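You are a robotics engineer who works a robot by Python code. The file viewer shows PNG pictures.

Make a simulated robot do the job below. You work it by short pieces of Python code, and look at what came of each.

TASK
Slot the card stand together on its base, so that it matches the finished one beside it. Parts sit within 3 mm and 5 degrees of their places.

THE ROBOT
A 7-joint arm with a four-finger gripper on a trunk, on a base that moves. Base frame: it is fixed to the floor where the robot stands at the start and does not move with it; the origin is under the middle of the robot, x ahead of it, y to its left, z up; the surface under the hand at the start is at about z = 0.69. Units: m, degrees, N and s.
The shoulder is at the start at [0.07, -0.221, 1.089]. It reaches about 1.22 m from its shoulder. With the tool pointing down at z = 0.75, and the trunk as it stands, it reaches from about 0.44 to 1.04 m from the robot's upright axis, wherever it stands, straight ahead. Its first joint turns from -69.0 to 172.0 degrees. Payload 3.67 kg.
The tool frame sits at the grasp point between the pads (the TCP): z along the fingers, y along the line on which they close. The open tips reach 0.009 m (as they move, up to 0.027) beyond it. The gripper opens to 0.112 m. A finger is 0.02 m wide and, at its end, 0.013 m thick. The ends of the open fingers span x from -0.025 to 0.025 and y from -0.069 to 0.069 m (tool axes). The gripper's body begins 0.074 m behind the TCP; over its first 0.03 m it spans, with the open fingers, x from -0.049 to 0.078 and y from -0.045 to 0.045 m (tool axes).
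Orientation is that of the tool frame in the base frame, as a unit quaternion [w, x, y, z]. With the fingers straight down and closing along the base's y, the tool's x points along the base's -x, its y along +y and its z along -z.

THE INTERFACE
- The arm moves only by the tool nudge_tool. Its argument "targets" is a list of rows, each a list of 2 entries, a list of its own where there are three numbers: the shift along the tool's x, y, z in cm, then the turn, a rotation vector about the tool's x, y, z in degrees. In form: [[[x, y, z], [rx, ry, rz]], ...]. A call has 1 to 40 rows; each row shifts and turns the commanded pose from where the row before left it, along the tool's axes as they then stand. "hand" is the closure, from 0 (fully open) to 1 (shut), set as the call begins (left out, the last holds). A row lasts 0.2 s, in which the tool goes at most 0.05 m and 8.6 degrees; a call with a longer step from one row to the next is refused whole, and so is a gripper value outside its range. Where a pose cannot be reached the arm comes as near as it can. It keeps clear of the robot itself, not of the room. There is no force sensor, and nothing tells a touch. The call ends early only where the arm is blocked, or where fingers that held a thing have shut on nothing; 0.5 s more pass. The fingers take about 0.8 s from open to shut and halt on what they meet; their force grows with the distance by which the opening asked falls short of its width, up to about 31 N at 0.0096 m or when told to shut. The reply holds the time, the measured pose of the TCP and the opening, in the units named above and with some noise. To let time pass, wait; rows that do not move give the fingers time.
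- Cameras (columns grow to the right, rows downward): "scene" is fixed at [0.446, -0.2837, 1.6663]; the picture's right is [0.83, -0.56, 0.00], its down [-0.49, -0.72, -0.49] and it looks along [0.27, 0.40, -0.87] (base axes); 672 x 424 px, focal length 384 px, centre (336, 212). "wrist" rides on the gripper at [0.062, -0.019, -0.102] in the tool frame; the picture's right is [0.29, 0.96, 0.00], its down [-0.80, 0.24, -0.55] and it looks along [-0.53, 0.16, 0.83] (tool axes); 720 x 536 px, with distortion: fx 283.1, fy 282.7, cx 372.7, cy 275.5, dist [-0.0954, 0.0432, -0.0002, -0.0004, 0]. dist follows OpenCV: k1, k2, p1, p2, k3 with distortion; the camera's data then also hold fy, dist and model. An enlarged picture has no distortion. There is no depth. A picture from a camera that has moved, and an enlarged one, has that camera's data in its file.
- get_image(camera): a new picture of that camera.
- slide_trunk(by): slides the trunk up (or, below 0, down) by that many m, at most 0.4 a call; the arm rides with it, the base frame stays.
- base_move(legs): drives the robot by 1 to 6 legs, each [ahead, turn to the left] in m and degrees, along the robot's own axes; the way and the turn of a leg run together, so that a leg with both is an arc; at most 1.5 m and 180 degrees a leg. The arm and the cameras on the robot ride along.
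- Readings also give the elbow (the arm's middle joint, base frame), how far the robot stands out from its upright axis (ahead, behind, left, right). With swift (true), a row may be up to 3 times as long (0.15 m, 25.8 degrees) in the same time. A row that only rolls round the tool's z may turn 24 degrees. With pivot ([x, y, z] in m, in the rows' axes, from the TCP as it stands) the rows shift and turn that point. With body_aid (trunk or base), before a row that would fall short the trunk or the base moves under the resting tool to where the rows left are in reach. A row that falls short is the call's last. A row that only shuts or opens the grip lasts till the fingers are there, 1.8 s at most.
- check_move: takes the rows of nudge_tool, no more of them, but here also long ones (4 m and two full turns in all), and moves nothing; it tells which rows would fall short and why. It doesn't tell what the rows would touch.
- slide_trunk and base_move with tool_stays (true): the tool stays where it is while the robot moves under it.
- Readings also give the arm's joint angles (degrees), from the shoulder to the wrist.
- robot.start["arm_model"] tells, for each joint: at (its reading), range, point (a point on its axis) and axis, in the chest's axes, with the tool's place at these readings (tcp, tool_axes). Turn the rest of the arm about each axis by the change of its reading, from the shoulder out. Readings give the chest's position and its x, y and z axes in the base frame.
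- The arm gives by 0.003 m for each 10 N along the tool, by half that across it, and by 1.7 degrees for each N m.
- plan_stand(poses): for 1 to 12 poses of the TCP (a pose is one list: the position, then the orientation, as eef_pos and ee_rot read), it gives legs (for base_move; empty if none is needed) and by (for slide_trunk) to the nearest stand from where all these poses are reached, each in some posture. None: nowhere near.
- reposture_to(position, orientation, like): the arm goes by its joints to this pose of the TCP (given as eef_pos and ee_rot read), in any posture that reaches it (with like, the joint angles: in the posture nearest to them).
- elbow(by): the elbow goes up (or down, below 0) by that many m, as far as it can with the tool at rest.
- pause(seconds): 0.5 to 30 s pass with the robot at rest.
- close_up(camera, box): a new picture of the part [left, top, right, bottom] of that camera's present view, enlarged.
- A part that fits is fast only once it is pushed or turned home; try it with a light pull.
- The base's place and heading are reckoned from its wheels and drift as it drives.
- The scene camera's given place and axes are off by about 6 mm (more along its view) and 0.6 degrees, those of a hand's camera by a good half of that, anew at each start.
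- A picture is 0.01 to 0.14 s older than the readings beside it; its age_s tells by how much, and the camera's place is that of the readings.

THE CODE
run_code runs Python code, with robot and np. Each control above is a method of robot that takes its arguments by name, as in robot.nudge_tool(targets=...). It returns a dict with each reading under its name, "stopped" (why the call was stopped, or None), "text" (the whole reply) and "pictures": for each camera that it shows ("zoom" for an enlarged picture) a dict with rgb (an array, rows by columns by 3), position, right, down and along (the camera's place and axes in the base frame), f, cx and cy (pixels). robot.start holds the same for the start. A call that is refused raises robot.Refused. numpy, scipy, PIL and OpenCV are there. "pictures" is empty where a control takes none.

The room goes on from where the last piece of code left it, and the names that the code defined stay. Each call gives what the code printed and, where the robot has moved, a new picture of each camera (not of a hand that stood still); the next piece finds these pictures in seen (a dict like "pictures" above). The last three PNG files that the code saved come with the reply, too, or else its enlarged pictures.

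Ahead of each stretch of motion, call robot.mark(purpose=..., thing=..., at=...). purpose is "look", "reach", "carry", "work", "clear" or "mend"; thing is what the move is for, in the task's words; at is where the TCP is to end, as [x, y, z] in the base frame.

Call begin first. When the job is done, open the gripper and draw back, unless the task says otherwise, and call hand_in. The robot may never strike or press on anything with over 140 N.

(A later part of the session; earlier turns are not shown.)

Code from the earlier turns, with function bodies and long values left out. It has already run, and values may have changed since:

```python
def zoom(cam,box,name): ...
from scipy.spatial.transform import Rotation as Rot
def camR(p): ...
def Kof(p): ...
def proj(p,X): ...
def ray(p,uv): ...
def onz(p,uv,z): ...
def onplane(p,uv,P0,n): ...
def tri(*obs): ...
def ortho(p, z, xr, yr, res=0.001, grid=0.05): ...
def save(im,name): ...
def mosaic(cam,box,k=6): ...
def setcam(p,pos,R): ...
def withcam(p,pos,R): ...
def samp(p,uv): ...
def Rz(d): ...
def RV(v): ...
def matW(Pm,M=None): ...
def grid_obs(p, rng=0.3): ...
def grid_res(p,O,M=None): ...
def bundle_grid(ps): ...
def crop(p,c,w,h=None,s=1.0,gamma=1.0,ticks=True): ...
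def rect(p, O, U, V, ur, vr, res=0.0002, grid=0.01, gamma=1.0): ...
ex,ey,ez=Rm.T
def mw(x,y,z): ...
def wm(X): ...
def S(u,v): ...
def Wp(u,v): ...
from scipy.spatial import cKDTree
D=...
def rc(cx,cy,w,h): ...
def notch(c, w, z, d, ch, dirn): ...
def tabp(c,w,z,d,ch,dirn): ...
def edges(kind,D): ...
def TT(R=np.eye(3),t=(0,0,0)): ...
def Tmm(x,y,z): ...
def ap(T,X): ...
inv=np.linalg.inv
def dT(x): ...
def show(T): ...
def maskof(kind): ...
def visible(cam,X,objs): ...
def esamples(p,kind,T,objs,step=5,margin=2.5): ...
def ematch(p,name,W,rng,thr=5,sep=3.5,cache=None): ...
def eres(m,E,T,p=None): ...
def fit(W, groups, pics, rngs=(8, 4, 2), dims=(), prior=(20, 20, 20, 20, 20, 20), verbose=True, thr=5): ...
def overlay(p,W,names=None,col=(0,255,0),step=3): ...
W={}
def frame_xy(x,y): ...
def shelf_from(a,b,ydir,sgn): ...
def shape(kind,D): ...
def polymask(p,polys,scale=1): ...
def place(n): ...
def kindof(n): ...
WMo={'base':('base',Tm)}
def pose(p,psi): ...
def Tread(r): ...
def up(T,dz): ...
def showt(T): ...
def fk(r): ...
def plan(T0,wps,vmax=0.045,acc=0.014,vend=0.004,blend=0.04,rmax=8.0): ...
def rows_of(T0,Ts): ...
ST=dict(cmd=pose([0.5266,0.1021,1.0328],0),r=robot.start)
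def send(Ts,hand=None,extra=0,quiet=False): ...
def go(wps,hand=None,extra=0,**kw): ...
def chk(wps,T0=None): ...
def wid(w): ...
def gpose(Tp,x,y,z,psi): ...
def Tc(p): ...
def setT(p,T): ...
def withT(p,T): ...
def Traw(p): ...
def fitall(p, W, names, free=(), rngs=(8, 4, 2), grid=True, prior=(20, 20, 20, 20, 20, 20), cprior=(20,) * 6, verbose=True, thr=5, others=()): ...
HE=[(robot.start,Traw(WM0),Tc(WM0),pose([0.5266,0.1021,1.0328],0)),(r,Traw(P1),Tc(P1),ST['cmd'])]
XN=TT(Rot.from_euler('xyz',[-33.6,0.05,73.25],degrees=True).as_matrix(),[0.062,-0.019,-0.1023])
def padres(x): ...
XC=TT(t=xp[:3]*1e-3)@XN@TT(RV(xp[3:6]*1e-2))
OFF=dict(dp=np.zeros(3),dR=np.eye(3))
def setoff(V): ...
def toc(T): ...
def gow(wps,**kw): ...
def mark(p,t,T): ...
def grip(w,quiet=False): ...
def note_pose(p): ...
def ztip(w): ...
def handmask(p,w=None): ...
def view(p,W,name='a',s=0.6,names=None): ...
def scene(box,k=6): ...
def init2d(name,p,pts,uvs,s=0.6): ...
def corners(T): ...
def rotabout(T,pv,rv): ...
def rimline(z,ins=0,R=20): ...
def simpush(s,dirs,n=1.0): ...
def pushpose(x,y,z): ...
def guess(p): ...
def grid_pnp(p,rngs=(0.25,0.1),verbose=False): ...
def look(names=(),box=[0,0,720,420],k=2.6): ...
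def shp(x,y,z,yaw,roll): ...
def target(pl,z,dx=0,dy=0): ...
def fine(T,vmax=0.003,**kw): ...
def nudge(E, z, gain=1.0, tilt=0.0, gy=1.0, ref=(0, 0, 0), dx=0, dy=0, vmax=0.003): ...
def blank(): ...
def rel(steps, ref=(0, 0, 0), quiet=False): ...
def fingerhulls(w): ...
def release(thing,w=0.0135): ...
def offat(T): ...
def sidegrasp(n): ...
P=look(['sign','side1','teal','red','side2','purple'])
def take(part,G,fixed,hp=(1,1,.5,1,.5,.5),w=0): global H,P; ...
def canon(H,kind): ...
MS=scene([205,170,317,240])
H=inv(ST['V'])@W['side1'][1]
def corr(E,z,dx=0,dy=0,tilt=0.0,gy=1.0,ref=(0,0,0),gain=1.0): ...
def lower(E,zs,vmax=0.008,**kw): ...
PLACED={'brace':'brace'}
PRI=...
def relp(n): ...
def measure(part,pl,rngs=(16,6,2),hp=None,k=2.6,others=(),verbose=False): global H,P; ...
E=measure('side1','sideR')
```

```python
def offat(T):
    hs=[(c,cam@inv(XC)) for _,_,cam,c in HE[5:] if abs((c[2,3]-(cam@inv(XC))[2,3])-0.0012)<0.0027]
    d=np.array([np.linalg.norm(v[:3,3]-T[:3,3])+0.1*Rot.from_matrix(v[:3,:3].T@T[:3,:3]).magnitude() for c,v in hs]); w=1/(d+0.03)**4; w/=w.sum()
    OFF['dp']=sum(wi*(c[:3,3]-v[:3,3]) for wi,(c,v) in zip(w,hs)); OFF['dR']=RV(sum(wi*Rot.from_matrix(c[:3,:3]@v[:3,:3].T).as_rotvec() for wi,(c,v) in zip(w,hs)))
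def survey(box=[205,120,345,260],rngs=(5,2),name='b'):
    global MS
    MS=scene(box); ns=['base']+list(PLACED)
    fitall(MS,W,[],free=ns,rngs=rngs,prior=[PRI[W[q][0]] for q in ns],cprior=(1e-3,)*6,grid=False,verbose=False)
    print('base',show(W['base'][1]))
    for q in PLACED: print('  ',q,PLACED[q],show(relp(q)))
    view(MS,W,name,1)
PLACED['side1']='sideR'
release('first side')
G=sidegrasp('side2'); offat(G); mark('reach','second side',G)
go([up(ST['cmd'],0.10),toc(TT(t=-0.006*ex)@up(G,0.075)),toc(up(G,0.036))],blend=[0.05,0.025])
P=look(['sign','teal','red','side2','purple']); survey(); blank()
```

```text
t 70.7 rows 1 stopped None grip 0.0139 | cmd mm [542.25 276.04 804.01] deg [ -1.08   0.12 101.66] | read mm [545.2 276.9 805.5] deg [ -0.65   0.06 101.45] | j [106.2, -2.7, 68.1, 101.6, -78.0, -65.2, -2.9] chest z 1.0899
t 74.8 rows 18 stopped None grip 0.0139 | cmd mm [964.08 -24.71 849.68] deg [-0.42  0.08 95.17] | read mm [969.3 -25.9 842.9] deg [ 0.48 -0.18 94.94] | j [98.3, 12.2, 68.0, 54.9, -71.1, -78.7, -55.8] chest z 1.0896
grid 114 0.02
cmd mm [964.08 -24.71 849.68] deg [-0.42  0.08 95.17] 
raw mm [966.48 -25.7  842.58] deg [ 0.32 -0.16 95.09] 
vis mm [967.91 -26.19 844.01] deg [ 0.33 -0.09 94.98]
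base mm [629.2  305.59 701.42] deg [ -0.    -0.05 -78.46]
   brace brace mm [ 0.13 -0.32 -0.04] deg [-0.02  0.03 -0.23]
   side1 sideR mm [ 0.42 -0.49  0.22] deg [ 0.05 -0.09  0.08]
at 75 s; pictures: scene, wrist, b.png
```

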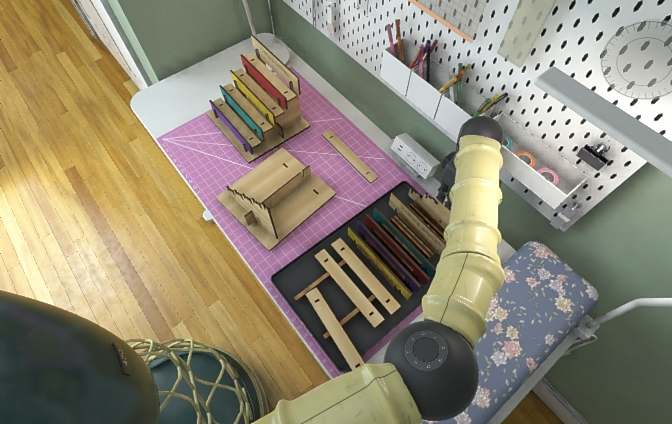

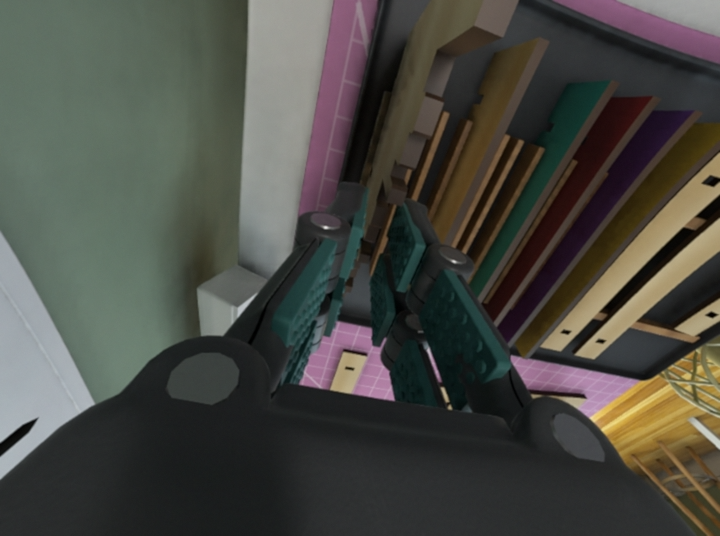

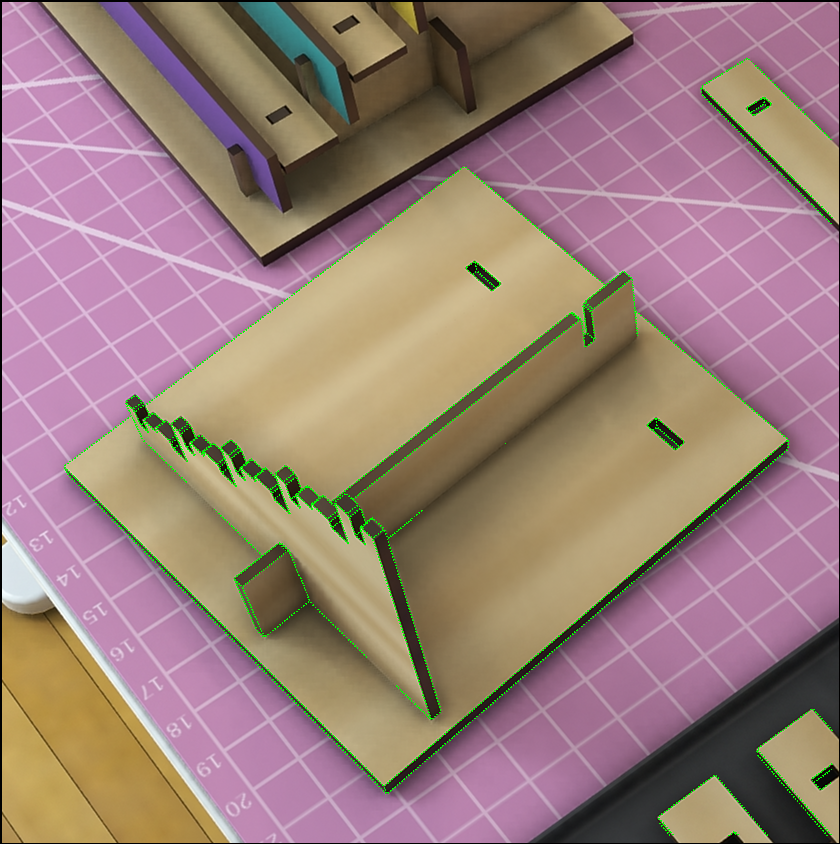

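```python
take('side2',G,['sign','teal','red','purple'])
assert 0.004<ST['r']['grip_width']<0.008
fit(W,['side2'],[P],rngs=(30,14,6,2),prior=(1,1,.5,1,.5,.5)); H=inv(ST['V'])@W['side2'][1]; print(show(H))
view(P,W,'b')
L1=toc(up(ST['V'],0.035)); L2=toc(TT(t=-0.02*ex)@up(ST['V'],0.09))
G=target('sideL',0); offat(G); mark('carry','second side',G)
go([L1,L2,toc(up(G,0.10)),toc(up(G,0.060))],blend=[0.01,0.02,0.025])
E=measure('side2','sideL',rngs=(24,12,6,2)); print(show(relp('brace')))
view(P,W)
```

```text
t 76.4 rows 6 stopped None grip 0.0139 | cmd mm [962.53 -22.79 816.27] deg [-0.75  0.17 95.39] | read mm [965.  -21.6 813.2] deg [-0.01 -0.16 95.43] | j [97.0, 12.0, 66.6, 55.7, -71.5, -76.1, -55.5] chest z 1.0896
t 76.9 rows 1 stopped None grip 0.0062 | cmd mm [962.53 -22.79 816.27] deg [-0.75  0.17 95.39] | read mm [965.2 -21.9 812.9] deg [-0.01 -0.16 95.43] | j [97.0, 12.0, 66.6, 55.6, -71.5, -76.1, -55.5] chest z 1.0896
grid 70 0.02
cmd mm [962.53 -22.79 816.27] deg [-0.75  0.17 95.39] 
raw mm [963.62 -21.78 812.53] deg [-0.11 -0.15 95.4 ] 
vis mm [965.16 -22.51 812.59] deg [-0.11 -0.1  95.38]
side2 mm [965.57 -16.43 705.15] deg [  0.44  -0.06 -84.67] | d [ 0.12 -0.08  0.15  0.9  -0.14  0.26] sd [0.15 0.06 0.06 0.03 0.11 0.06]
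    [('side2', 'w', 321, 528, 0.21)]
H mm [ -5.82  -0.77 107.45] deg [-179.67    0.16    0.05]
side2 mm [965.57 -16.45 705.15] deg [  0.44  -0.06 -84.66] | d [ 0.01 -0.    0.   -0.   -0.01  0.01] sd [0.15 0.06 0.06 0.03 0.11 0.06]
    [('side2', 'w', 322, 528, 0.2)]
mm [ -5.8   -0.77 107.45] deg [-179.67    0.17    0.05]
t 80.5 rows 15 stopped None grip 0.0062 | cmd mm [719.07 315.72 868.71] deg [ -0.12   0.06 101.65] | read mm [723. 316. 867.] deg [  0.64  -0.07 101.61] | j [103.7, -6.8, 71.3, 73.0, -69.8, -75.4, -26.7] chest z 1.0881
grid 320 base 267/300 0.05; brace 213/251 0.05; side1 527/737 0.21; side2 402/537 0.13;
base mm [629.13 305.6  701.34] deg [ -0.04  -0.05 -78.47] cmd-vis [-2.25 -2.76  0.61]
H mm [ -5.62  -0.61 107.45] deg [-179.7     0.25   -0.06] 
ERR mm [ 0.    2.06 59.38] deg [-0.19 -0.07 -0.05]
mm [ 0.02 -0.34 -0.04] deg [-0.02  0.05 -0.25]
at 80 s; pictures: scene, wrist, b.png, a.png
```

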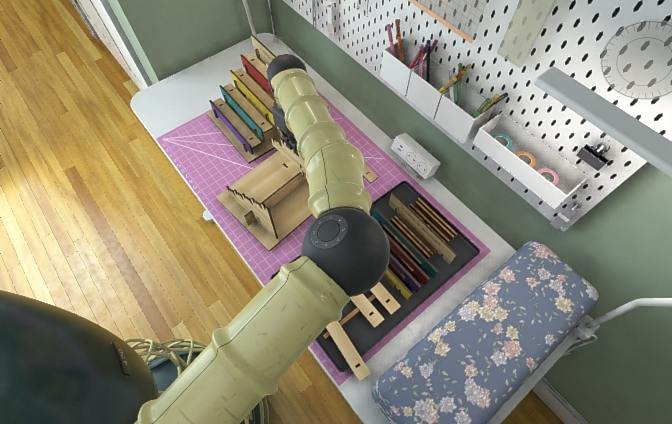

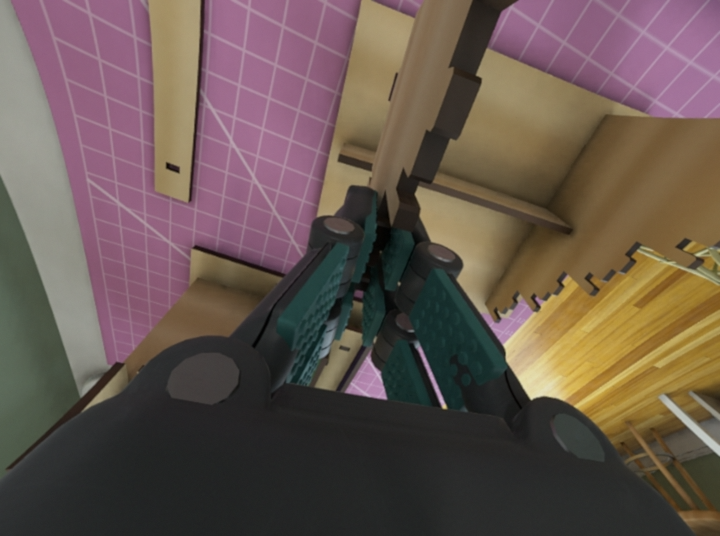

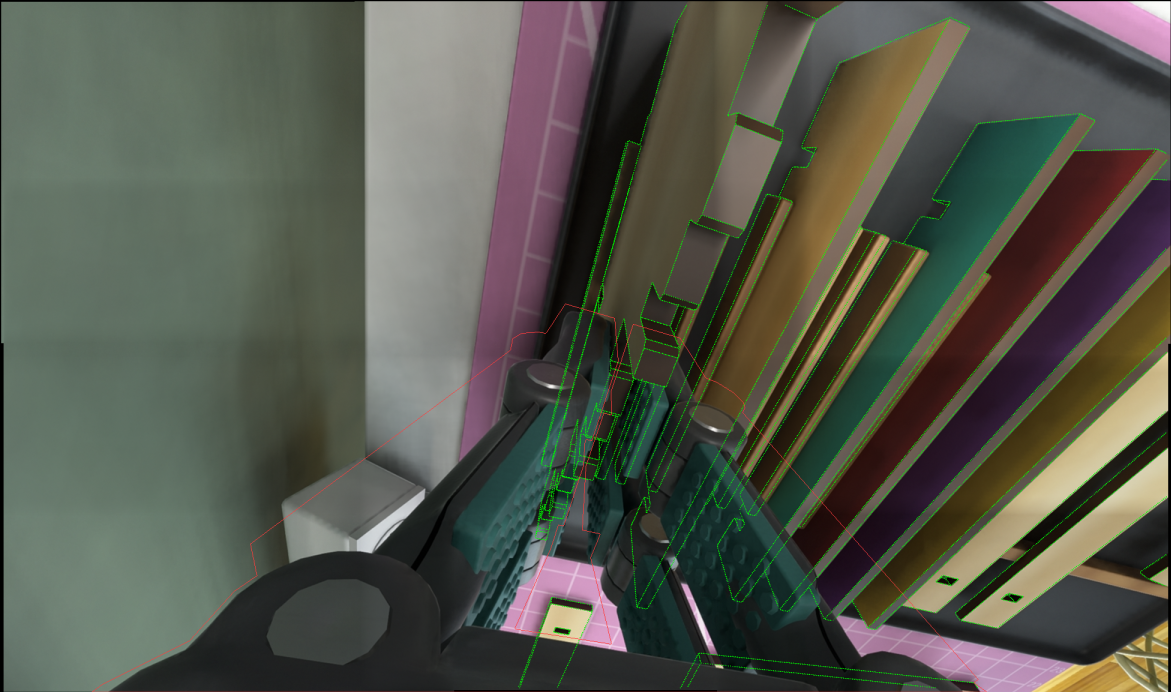

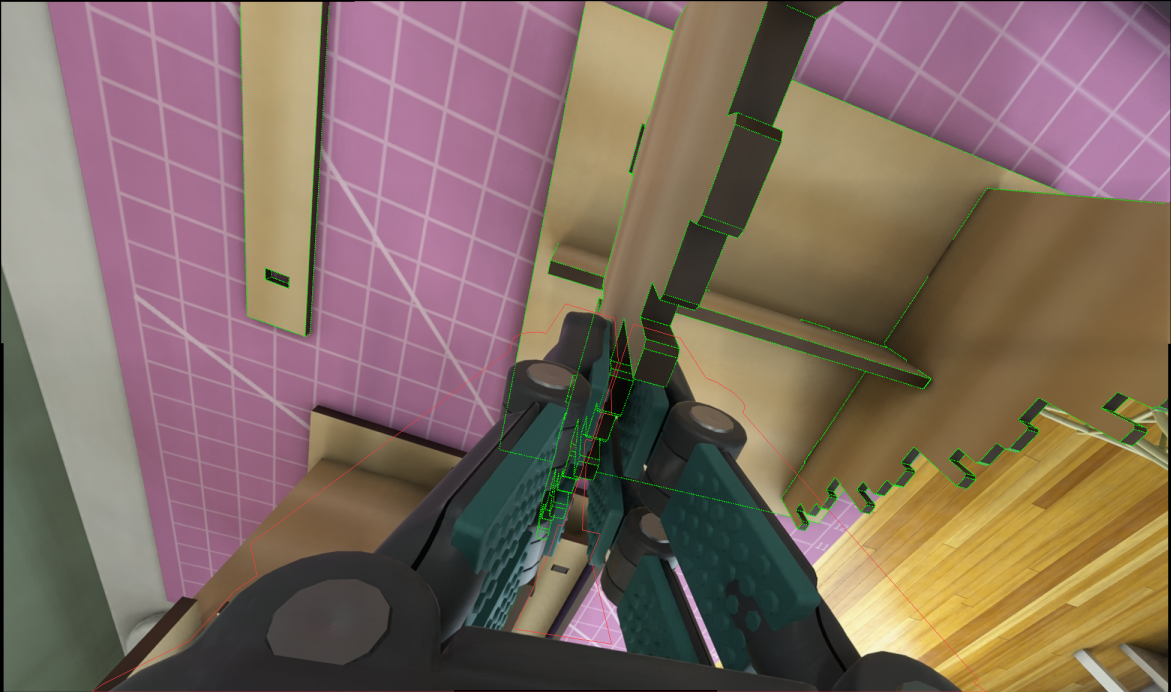

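```python
lower(E,[54.5,28],dx=0.4,dy=-0.3,gy=0)
E=measure('side2','sideL'); print(show(relp('brace')))
```

```text
t 82.2 rows 8 stopped None grip 0.0062 | cmd mm [716.81 314.83 837.33] deg [ -0.12   0.06 101.65] | read mm [721.3 313.7 836.5] deg [  0.64  -0.07 101.61] | j [101.9, -6.8, 70.2, 73.4, -71.4, -73.8, -26.0] chest z 1.0891
grid 275 base 280/318 0.06; brace 255/290 0.05; side1 496/683 0.19; side2 391/531 0.13;
base mm [629.14 305.59 701.3 ] deg [ -0.06  -0.05 -78.47] cmd-vis [-1.89 -2.3  -0.89]
H mm [ -5.53  -0.6  107.47] deg [-179.7     0.29   -0.08] 
ERR mm [ 0.89 -0.8  29.56] deg [-0.17 -0.12 -0.03]
mm [ 0.11 -0.48 -0.05] deg [-0.01  0.05 -0.2 ]
at 82 s; pictures: scene, wrist
```

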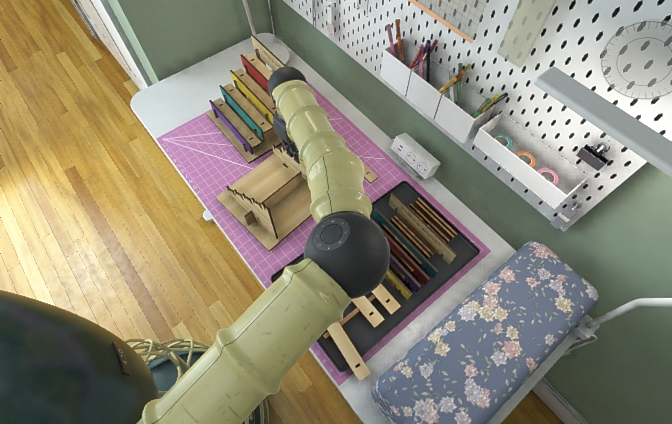

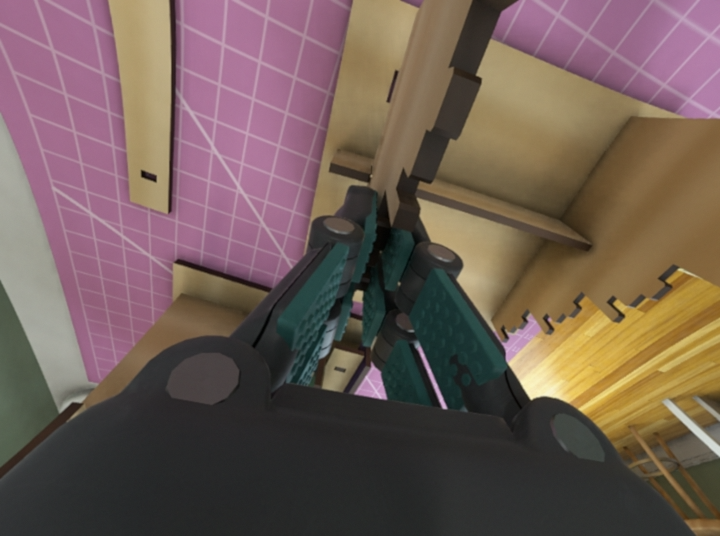

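```python
lower(E,[27,11],dx=0.5,dy=-0.1,gy=0,vmax=0.005)
E=measure('side2','sideL'); print(show(relp('brace')))
```

```text
t 83.7 rows 6 stopped None grip 0.0062 | cmd mm [717.41 315.33 818.77] deg [ -0.12   0.06 101.65] | read mm [720.7 315.6 817.3] deg [  0.64  -0.07 101.61] | j [101.0, -7.3, 69.0, 73.1, -71.7, -72.6, -26.0] chest z 1.0891
grid 257 base 291/323 0.06; brace 271/303 0.04; side1 514/693 0.21; side2 353/516 0.15;
base mm [629.13 305.6  701.23] deg [ -0.06  -0.09 -78.47] cmd-vis [-1.74 -2.35 -0.16]
H mm [ -5.55  -0.58 107.46] deg [-179.71    0.28   -0.08] 
ERR mm [ 0.48 -0.22 10.35] deg [-0.17 -0.11 -0.03]
mm [ 0.02 -0.06 -0.07] deg [-0.01 -0.04 -0.06]
at 84 s; pictures: scene, wrist
```

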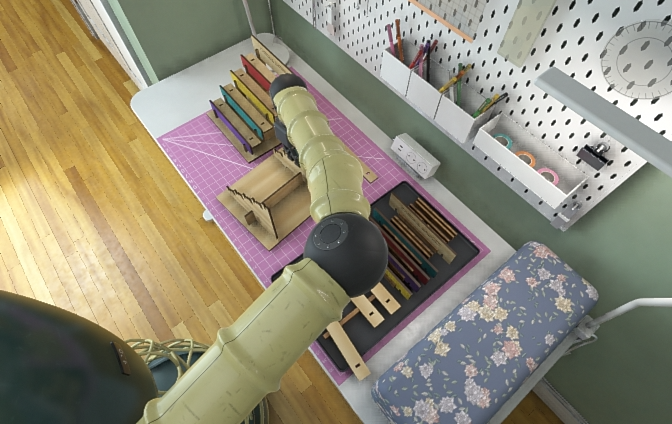

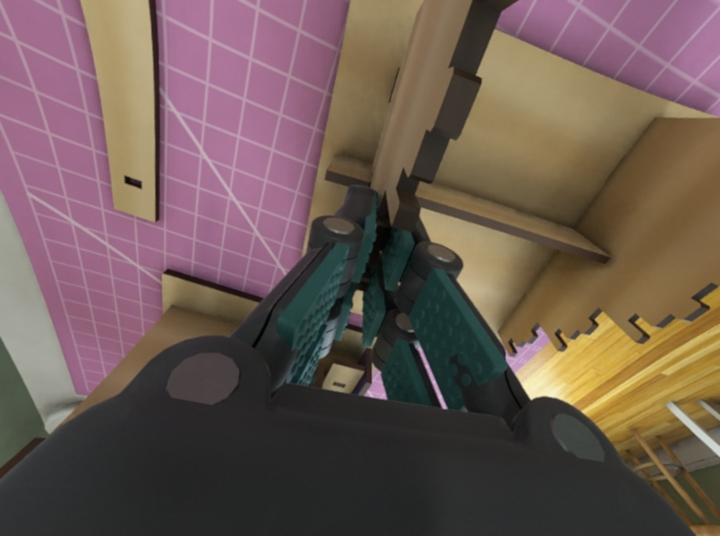

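```python
mark('work','second side, pressed into the base',target('sideL',0))
rel([(0,0.05,-1.2),(0,0.1,-3),(0,0.1,-6),(0,0.1,-9),(0,0.1,-11.5),(0,0.1,-13),(0,0.1,-11)])
E=measure('side2','sideL'); print(show(relp('brace')),show(relp('side1')))
```

```text
t 85.3 rows 7 stopped None grip 0.0062 | cmd mm [717.5  315.33 807.77] deg [ -0.12   0.06 101.65] | read mm [721.5 316.5 808.8] deg [  0.56  -0.14 101.61] | j [100.1, -7.4, 69.1, 72.9, -72.7, -72.5, -25.9] chest z 1.089
grid 244 base 329/337 0.06; brace 253/289 0.04; side1 440/614 0.18; side2 385/517 0.17;
base mm [628.92 306.04 701.3 ] deg [ -0.06  -0.08 -78.34] cmd-vis [-1.09 -2.95 -1.31]
H mm [ -5.64  -0.86 107.44] deg [-179.51    0.22   -0.12] 
ERR mm [ 0.4  -0.2   0.43] deg [ 0.06 -0.09 -0.06]
mm [-0.01 -0.22 -0.08] deg [-0.   -0.04 -0.04] mm [ 0.39 -0.03  0.4 ] deg [-0.08 -0.05  0.1 ]
at 85 s; pictures: scene, wrist
```

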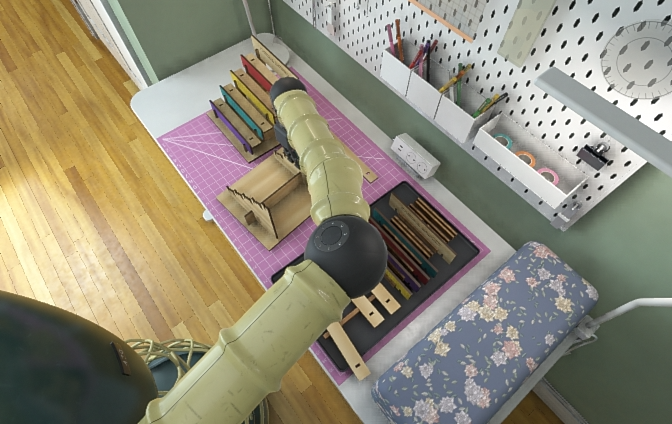

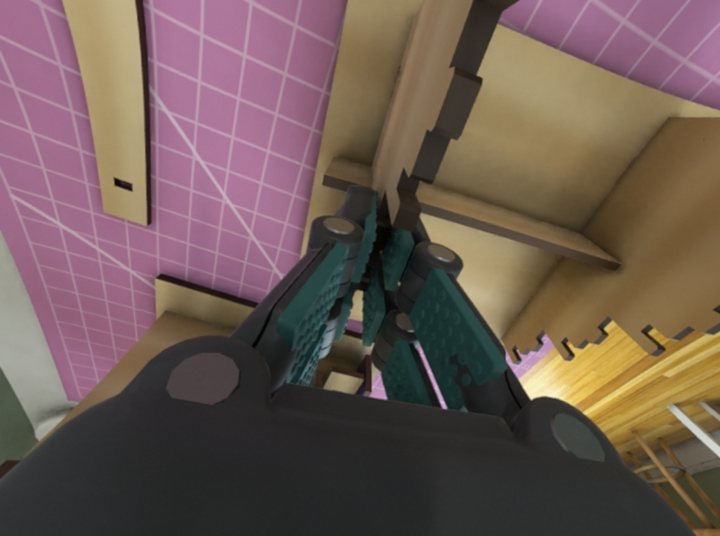

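```python
PLACED['side2']='sideL'
fit(W,['shU'],[P],rngs=(8,3,2),prior=(3,3,.02,.02,.02,2))
release('second side',0.043)
def shelfgrasp(n,z,psi=95):
    T=W[n][1]; yaw=np.degrees(np.arctan2(T[1,0],T[0,0]))
    if np.cos(np.radians(yaw+90-psi))<0: T=T@TT(Rz(180)); W[n]=('shelf',T)
    return gpose(T,0,-3,z,90)
G=shelfgrasp('shU',28.4); print(showt(G)); offat(G); mark('reach','first shelf',G)
go([up(ST['cmd'],0.065),toc(up(G,0.11)),toc(up(G,0.017))],blend=[0.025,0.05])
P=look(['base','side2']); fit(W,['shU'],[P],rngs=(8,3,2),prior=(3,3,.02,.02,.02,2)); survey([205,105,345,260]); blank()
```

```text
shU mm [894.33 309.3  692.5 ] deg [   0.     -0.   -175.13] | d [ 0.17  0.09 -0.    0.   -0.    0.03] sd [0.02 0.05 0.02 0.02 0.02 0.04]
    [('shU', 'w', 448, 459, 0.13)]
t 86.1 rows 1 stopped None grip 0.0427 | cmd mm [717.5  315.33 807.77] deg [ -0.12   0.06 101.65] | read mm [721.6 315.7 807.8] deg [  0.64  -0.07 101.61] | j [100.1, -7.4, 69.1, 72.9, -72.7, -72.4, -25.9] chest z 1.089
mm [894.59 306.31 720.9 ] deg [ 0.    0.   94.87]
t 88.7 rows 11 stopped None grip 0.0427 | cmd mm [893.37 305.32 739.72] deg [-0.59  0.12 95.03] | read mm [894.2 305.5 738. ] deg [ 0.    0.   94.78] | j [87.8, -19.9, 65.1, 28.8, -69.5, -76.6, -48.1] chest z 1.0895
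grid 114 0.01
cmd mm [893.37 305.32 739.72] deg [-0.59  0.12 95.03] 
raw mm [893.62 306.41 737.52] deg [-0.08 -0.13 94.88] 
vis mm [893.47 307.42 737.39] deg [-0.16 -0.1  94.8 ]
shU mm [894.27 309.27 692.49] deg [ 0.   -0.    4.85] | d [-0.07 -0.02 -0.01  0.01 -0.   -0.03] sd [0.01 0.05 0.02 0.02 0.02 0.01]
    [('shU', 'w', 720, 789, 0.12)]
base mm [629.13 306.21 701.3 ] deg [ -0.06  -0.08 -78.29]
   brace brace mm [ 0.35 -0.07 -0.08] deg [-0.   -0.06 -0.14]
   side1 sideR mm [ 0.53 -0.28  0.4 ] deg [ 0.1  -0.03 -0.15]
   side2 sideL mm [ 1.18 -0.49  0.43] deg [-0.32 -0.08 -0.1 ]
at 89 s; pictures: scene, wrist, b.png
```

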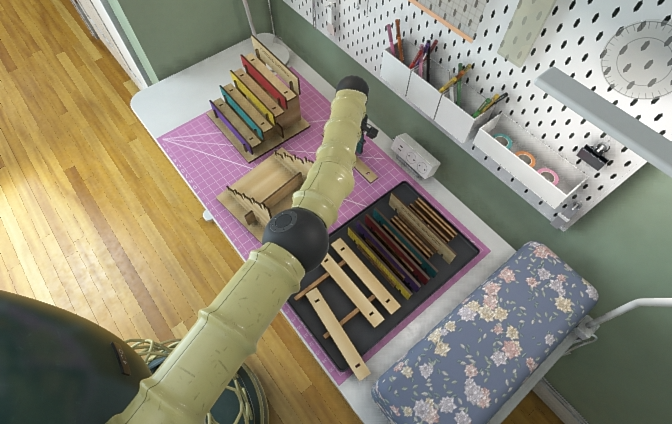

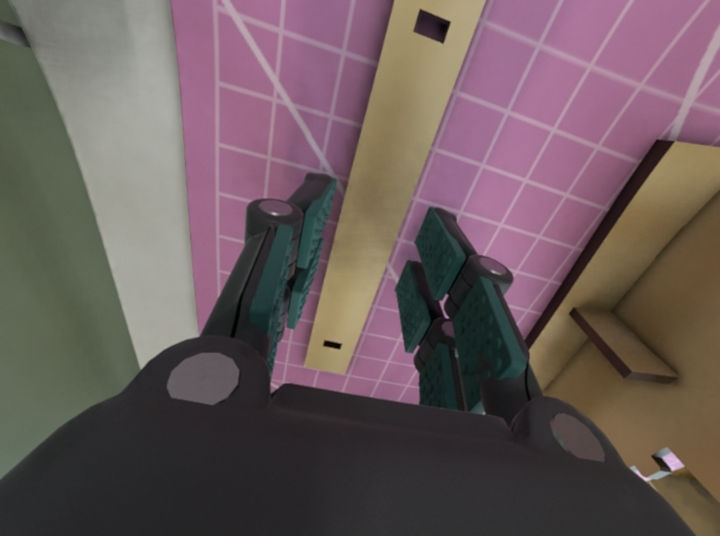

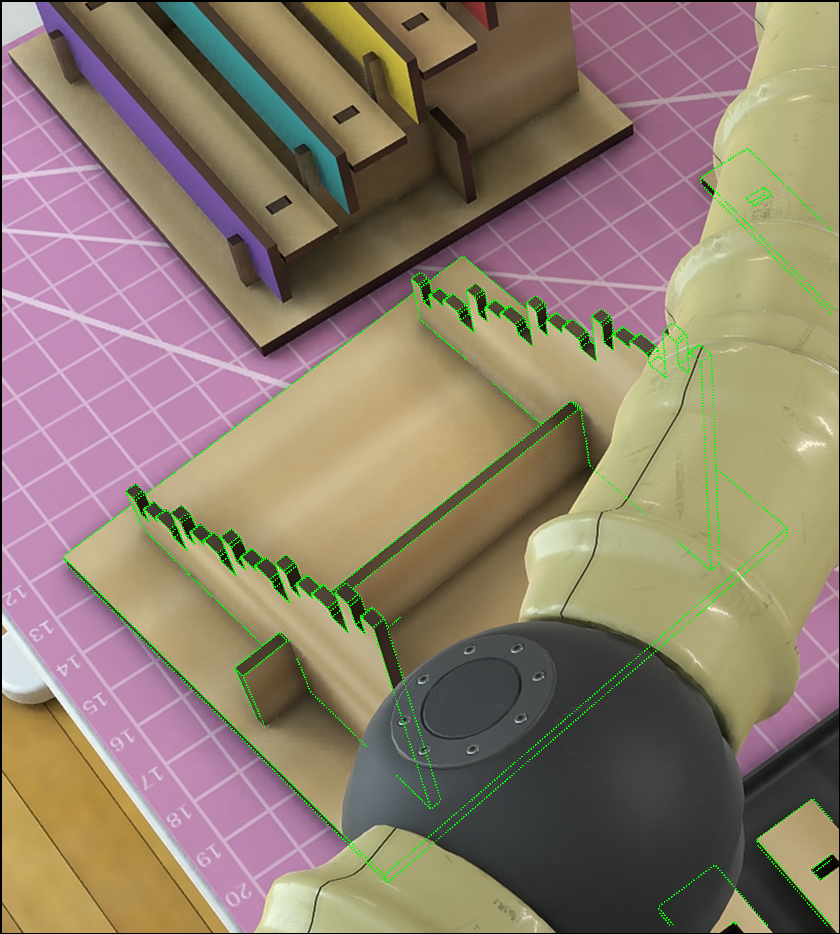

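```python
_pc={}
def cloud(kind,sp=2.5):
    if kind not in _pc:
        m,mn,mx,A,n=maskof(kind); I=np.argwhere(m[::int(sp*10),::int(sp*10)])[:,::-1]*sp+mn
        F=np.concatenate([np.c_[I,np.full(len(I),z)] for z in n])@A.T*1e-3
        Eg=[e[0]+np.linspace(0,1,int(np.linalg.norm(e[1]-e[0])/0.0015)+2)[:,None]*(e[1]-e[0]) for e in edges(kind,D)]
        _pc[kind]=np.concatenate([F]+Eg)
    return _pc[kind]
def boxpts(x,y,z,sp=6):
    g=np.array(np.meshgrid(*[np.linspace(a,b,int((b-a)/sp)+2) for a,b in(x,y,z)])).reshape(3,-1).T
    return g[((g==[x[0],y[0],z[0]])|(g==[x[1],y[1],z[1]])).any(1)]*1e-3
def handcloud(w):
    pts=[boxpts((-49,82),(-45,45),(-130,-74)),boxpts((-65,60),(-50,50),(-265,-130))]
    for h in fingerhulls(w):
        pts+=[h[i]+np.linspace(0,1,7)[:,None]*(h[j]-h[i]) for i in range(len(h)) for j in range(i) if len(h)<12 or abs(i-j)==13]
    return np.concatenate(pts)
def clearance(Ts,held=None,w=None,skip=()):
    w=ST['r']['grip_width']*1000 if w is None else w
    obs=[(n,ap(T,cloud(kd))) for n,(kd,T) in list(W.items())+[('M_'+n,v) for n,v in WMo.items()] if n!=held and n not in skip and not n.startswith('rack')]
    nm=np.concatenate([[n]*len(c) for n,c in obs]); tr=cKDTree(np.concatenate([c for n,c in obs]))
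    out=[]
    T2=[]
    for a_,b_ in zip([ST['cmd']]+Ts[:-1],Ts):
        d=inv(a_)@b_; T2+=[a_@TT(RV(Rot.from_matrix(d[:3,:3]).as_rotvec()*f),d[:3,3]*f) for f in(1/3,2/3,1)]
    for lab,C_ in [('hand',handcloud(w))]+([('held',ap(H,cloud(W[held][0])[::3]))] if held else []):
        res=[]
        for T in T2:
            d,i=tr.query(ap(T,C_)-OFF['dp'],distance_upper_bound=0.04); j=d.argmin(); res.append((d[j],nm[i[j]] if np.isfinite(d[j]) else ''))
        rr=[min(res[3*i:3*i+3]) for i in range(len(Ts))]
        print(lab,' '.join('%d:%s'%(d*1000,n) if np.isfinite(d) else '-' for d,n in rr)); out.append(min(rr)[0])
    return min(out)
def takeshelf(n,G,fixed):
    global P,H
    setoff(ST['V']); top=G.copy(); top[:3,3]-=G[:3,2]*0.011
    gow([top,G],acc=0.003,vend=0.0015,blend=0.004); grip(0.024)
    P=look(fixed); W[n]=('shelf',W[n][1]); fit(W,[n],[P],rngs=(20,8,2),prior=(2,2,.3,.3,.5,1)); H=inv(ST['V'])@W[n][1]; print('H',show(H)); setoff(ST['V'])
G=shelfgrasp('shU',28.4)
takeshelf('shU',G,['base','side2'])
assert 0.030<ST['r']['grip_width']<0.034 and H[2,3]<0.0298
L1=toc(up(ST['V'],0.21))
G=target('shelf0',0); offat(G)
wps=[L1,toc(target('shelf0',165,dx=-10)),toc(target('shelf0',45,dx=-8)),toc(target('shelf0',13,dx=-3))]
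Ts=plan(ST['cmd'],wps,blend=[0.06,0.08,0.02]); c=clearance(Ts,'shU')
if c>0.002:
    mark('carry','first shelf',G); send(Ts); E=measure('shU','shelf0'); view(P,W)
```

```text
t 89.9 rows 5 stopped None grip 0.0427 | cmd mm [894.42 304.19 723.22] deg [-0.43  0.22 95.08] | read mm [894.8 306.3 720.7] deg [-0.08 -0.08 94.94] | j [86.3, -20.9, 64.3, 26.4, -69.4, -76.2, -49.4] chest z 1.0895
t 90.4 rows 1 stopped None grip 0.0322 | cmd mm [894.42 304.19 723.22] deg [-0.43  0.22 95.08] | read mm [894.8 306.3 721.2] deg [ 0.08 -0.08 94.94] | j [86.3, -21.0, 64.3, 26.1, -69.3, -76.3, -49.5] chest z 1.0896
grid 94 0.012
cmd mm [894.42 304.19 723.22] deg [-0.43  0.22 95.08] 
raw mm [894.51 308.57 720.76] deg [-0.09 -0.17 94.9 ] 
vis mm [894.76 307.64 720.94] deg [-0.08 -0.08 94.83]
shU mm [894.82 309.24 692.41] deg [0.09 0.06 4.84] | d [ 0.54 -0.07 -0.08  0.15  0.11 -0.01] sd [0.01 0.02 0.04 0.06 0.26 0.02]
    [('shU', 'w', 547, 597, 0.04)]
H mm [-1.55 -0.15 28.53] deg [-180.     -0.14  -90.02]
hand - - - - - - - - - - - - - - - - - - - - -
held - - - - - - - 39:M_sign 31:side2 30:side2 30:side2 38:M_sign - - - - - 30:side1 7:side1 4:side1 4:side1
t 95.0 rows 21 stopped None grip 0.0322 | cmd mm [612.69 379.99 776.87] deg [-0.44 -0.25 11.76] | read mm [616.7 380.3 776.6] deg [ 0.02  0.23 11.82] | j [107.4, -16.8, 60.0, 78.9, -63.4, -60.9, 72.2] chest z 1.0894
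grid 206 base 258/306 0.08; brace 336/338 0.03; side1 111/174 0.15; side2 140/178 0.11; shU 445/596 0.22;
base mm [629.3  306.13 701.24] deg [ -0.05  -0.17 -78.33] cmd-vis [-0.96 -3.15 -0.61]
H mm [-1.43 -0.11 28.41] deg [-179.96   -0.13  -90.03] 
ERR mm [-3.73  1.47 13.79] deg [-0.25  0.32  0.15]
at 95 s; pictures: scene, wrist, a.png
```

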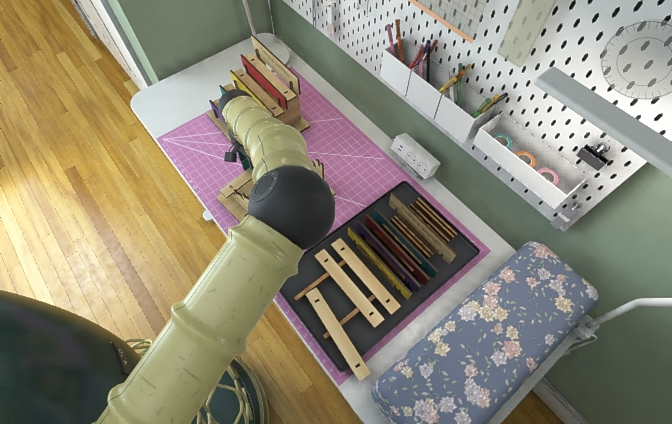

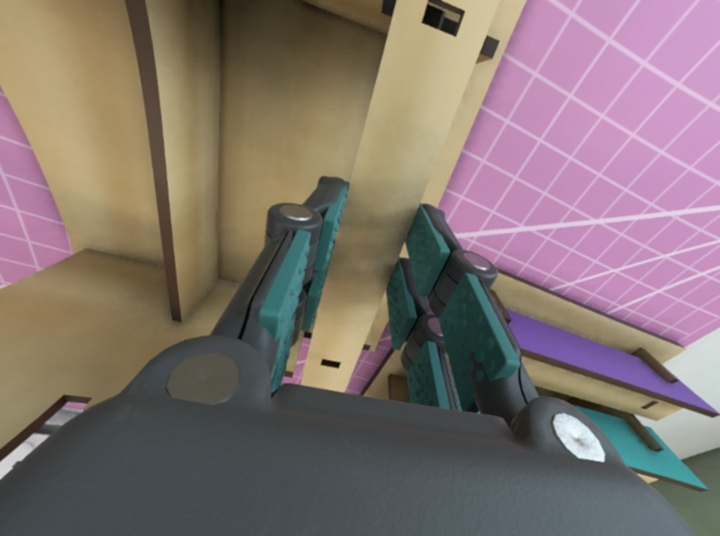

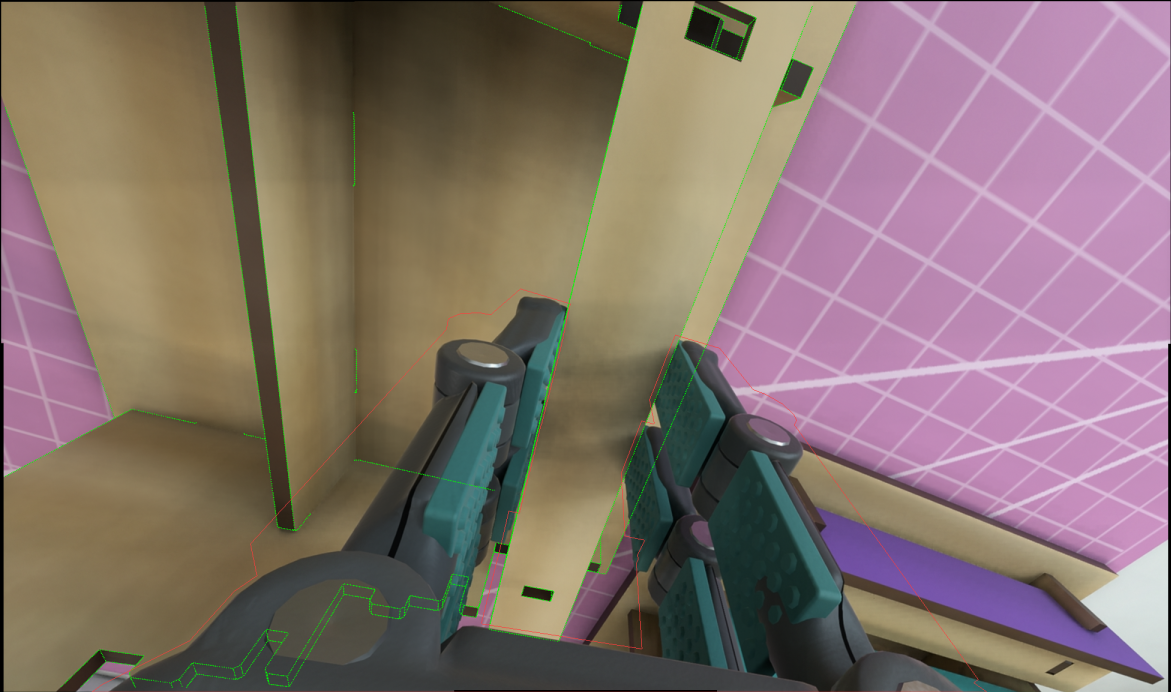

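```python
def seat(pl):
    Tp=place(pl); ref=np.array([0,0,{'rail':0.026,'sign':0.032,'shelf':0.006}[kindof(pl)]])
    A_=ap(W['side1'][1]@Tp,ref); B_=ap(W['side2'][1]@Tp,ref)
    y=(B_-A_)/np.linalg.norm(B_-A_); x=np.cross(y,[0,0,1]); R=frame_xy(x,y)
    return TT(R,(A_+B_)/2-R@ref),np.linalg.norm(B_-A_)*1000-2*D['hy']
def gap(part,pl):
    T,sp=seat(pl); E=inv(T)@W[part][1]
    print('SEAT',show(E),'spread %.2f'%sp,'near',(ap(E,[0,-0.0904,0])*1000+[0,90.4+sp/2,0]).round(2),'far',(ap(E,[0,0.0904,0])*1000-[0,90.4+sp/2,0]).round(2)); return E
def target(pl,z,dx=0,dy=0): return seat(pl)[0]@Tmm(dx,dy,z)@inv(H)
def meas(part,pl,**kw): measure(part,pl,**kw); return gap(part,pl)
print(show(relp('side1')),show(relp('side2')))
E=gap('shU','shelf0')
lower(E,[8],dx=-0.2,gy=1,vmax=0.003)
E=meas('shU','shelf0')
```

```text
mm [ 0.12 -0.36  0.42] deg [ 0.09 -0.02 -0.15] mm [ 1.01 -0.61  0.41] deg [-0.18 -0.08 -0.26]
SEAT mm [-4.29  1.64 13.42] deg [-0.22  0.15  0.42] spread 0.09 near [-3.62  1.69 13.77] far [-4.96  1.59 13.08]
t 96.0 rows 4 stopped None grip 0.0322 | cmd mm [611.91 375.65 771.46] deg [-0.44 -0.25 11.34] | read mm [615.9 377.3 772.7] deg [ 0.15  0.33 11.36] | j [107.5, -16.5, 59.6, 79.6, -63.4, -60.3, 72.9] chest z 1.0893
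grid 204 base 262/309 0.07; brace 333/335 0.03; side1 172/246 0.10; side2 147/212 0.13; shU 460/596 0.20;
base mm [629.6  306.22 701.26] deg [ -0.03  -0.16 -78.33] cmd-vis [-0.9  -3.24 -2.34]
H mm [-1.41 -0.11 28.46] deg [-179.92   -0.1   -90.02] 
ERR mm [ 0.28 -0.52 10.02] deg [-0.19  0.31 -0.34]
SEAT mm [-0.23 -0.    9.65] deg [-0.16  0.15 -0.09] spread 0.05 near [-0.37  0.02  9.91] far [-0.08 -0.02  9.4 ]
at 96 s; pictures: scene, wrist
```

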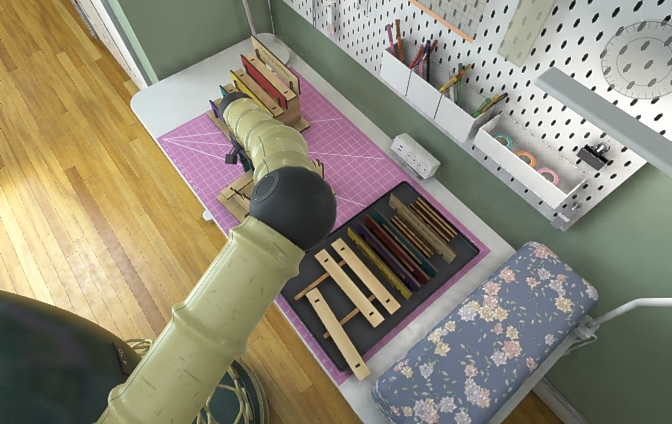

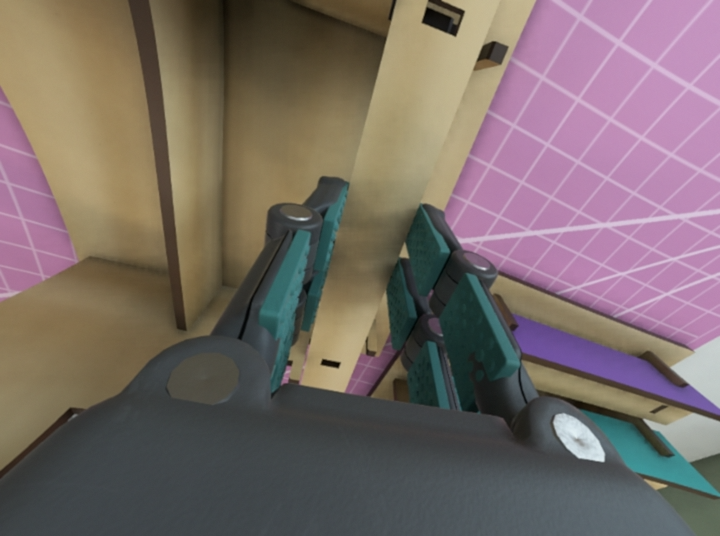

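```python
def press(E,over=1.5,back=1.0,dx=0,dy=0,v=2.6):
    z=E[2,3]*1000+over; n=int(np.ceil(z/v))+1; u=np.arange(1,n+1)/n; s=0.5*u+0.5*(3*u**2-2*u**3)
    return rel([(dx*min(1,3*a),dy*min(1,3*a),-z*a) for a in s]+([(dx,dy,-z+back)] if back else []))
mark('work','first shelf, pressed onto its tabs',target('shelf0',0))
press(E,over=1.0,back=0,dx=0.1)
E=meas('shU','shelf0')
```

```text
t 97.4 rows 6 stopped None grip 0.0322 | cmd mm [611.93 375.52 760.81] deg [-0.44 -0.25 11.34] | read mm [615.  375.7 763. ] deg [ 0.1  -0.13 11.48] | j [107.2, -16.9, 58.7, 79.7, -63.8, -59.3, 73.1] chest z 1.0895
grid 181 base 244/291 0.06; brace 344/347 0.03; side1 198/285 0.12; side2 120/236 0.12; shU 396/521 0.10;
base mm [629.63 306.23 701.26] deg [ -0.01  -0.16 -78.34] cmd-vis [-0.31 -2.55 -3.33]
H mm [-1.41 -0.09 28.69] deg [179.96  -0.19 -90.04] 
ERR mm [ 0.92 -1.08  0.14] deg [ 0.01  0.37 -0.18]
SEAT mm [ 0.35 -0.45 -0.24] deg [ 0.06  0.21 -0.06] spread -0.07 near [ 0.25 -0.48 -0.33] far [ 0.44 -0.41 -0.15]
at 97 s; pictures: scene, wrist
```

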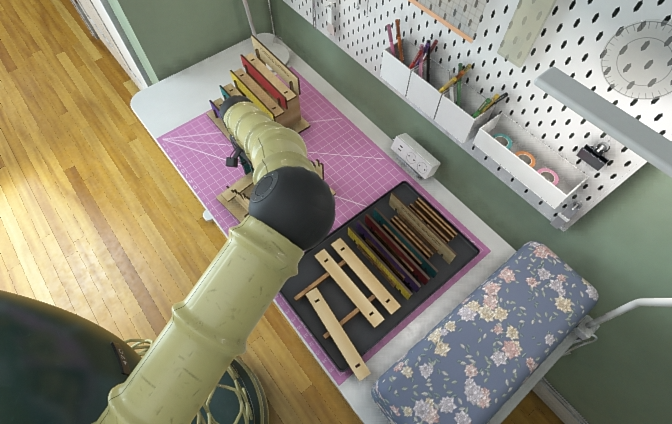

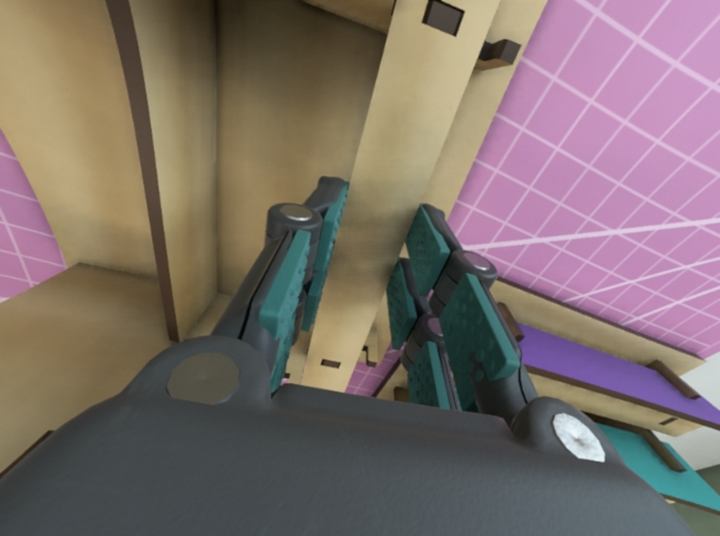

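```python
PLACED['shU']='shelf0'
release('first shelf',0.040)
def atz(T,z): T=T.copy(); T[2,3]=0.6925+z*1e-3; return T
G=shelfgrasp('shT',25.5); offat(G)
mid=TT(t=W['base'][1][:3,0]*0.2)@atz(ST['cmd'],135); mid[:3,:3]=Rz(50)@mid[:3,:3]
Ts=plan(ST['cmd'],[atz(ST['cmd'],135),mid,toc(up(G,0.06)),toc(up(G,0.018))],blend=[0.04,0.08,0.025]); c=clearance(Ts,skip=['shU'])
if c>0.002:
    mark('reach','second shelf',G); send(Ts)
    P=look(['shB','shA','yellow','purple','red']); fit(W,['shT'],[P],rngs=(8,3,2),prior=(3,3,.1,.1,.1,2)); survey([205,105,345,260]); view(P,W)
```

```text
t 98.1 rows 1 stopped None grip 0.0404 | cmd mm [611.93 375.52 760.81] deg [-0.44 -0.25 11.34] | read mm [615.2 375.5 761.3] deg [-0.21  0.25 11.36] | j [107.0, -17.1, 58.6, 79.3, -63.6, -59.8, 72.9] chest z 1.0893
hand 32:base - - - 38:side1 33:side1 26:side1 25:side1 27:side1 - - - 38:yellow 32:yellow 13:yellow 10:yellow 10:shT
t 101.9 rows 17 stopped None grip 0.0404 | cmd mm [698.69 -45.43 755.95] deg [-0.44  0.13 94.9 ] | read mm [702.6 -43.6 751.8] deg [-0.08 -0.08 94.94] | j [105.9, 27.4, 56.3, 105.1, -81.8, -61.4, -23.6] chest z 1.0879
grid 58 0.014
cam d [-0.59 -0.14  0.15 -0.07  0.08 -0.03] sd [0.02 0.03 0.02 0.01 0.01 0.01] grid 58 0.028
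    shB/w 450/593 0.84; shA/w 298/470 0.42; yellow/w 232/233 0.41; purple/w 305/313 0.59; red/w 296/398 0.53;
cmd mm [698.69 -45.43 755.95] deg [-0.44  0.13 94.9 ] 
raw mm [700.6 -42.4 752.8] deg [ 0.01 -0.18 94.83] 
vis mm [700.75 -43.44 753.6 ] deg [ 0.08 -0.15 94.88]
shT mm [699.73 -42.12 710.56] deg [ 0.02 -0.01  4.96] | d [0.1  0.01 0.05 0.02 0.01 0.14] sd [0.02 0.04 0.07 0.08 0.1  0.03]
    [('shT', 'w', 346, 795, 0.07)]
base mm [628.86 306.03 701.27] deg [ -0.01  -0.14 -78.32]
   brace brace mm [ 0.41  0.02 -0.1 ] deg [-0.03 -0.22 -0.12]
   side1 sideR mm [ 0.81 -0.    0.45] deg [ 0.06 -0.   -0.08]
   side2 sideL mm [ 1.51 -0.12  0.4 ] deg [ 0.1  -0.06  0.08]
   shU shelf0 mm [ 0.74 -0.04  0.15] deg [ 0.03  0.32 -0.19]
at 102 s; pictures: scene, wrist, b.png, a.png
```

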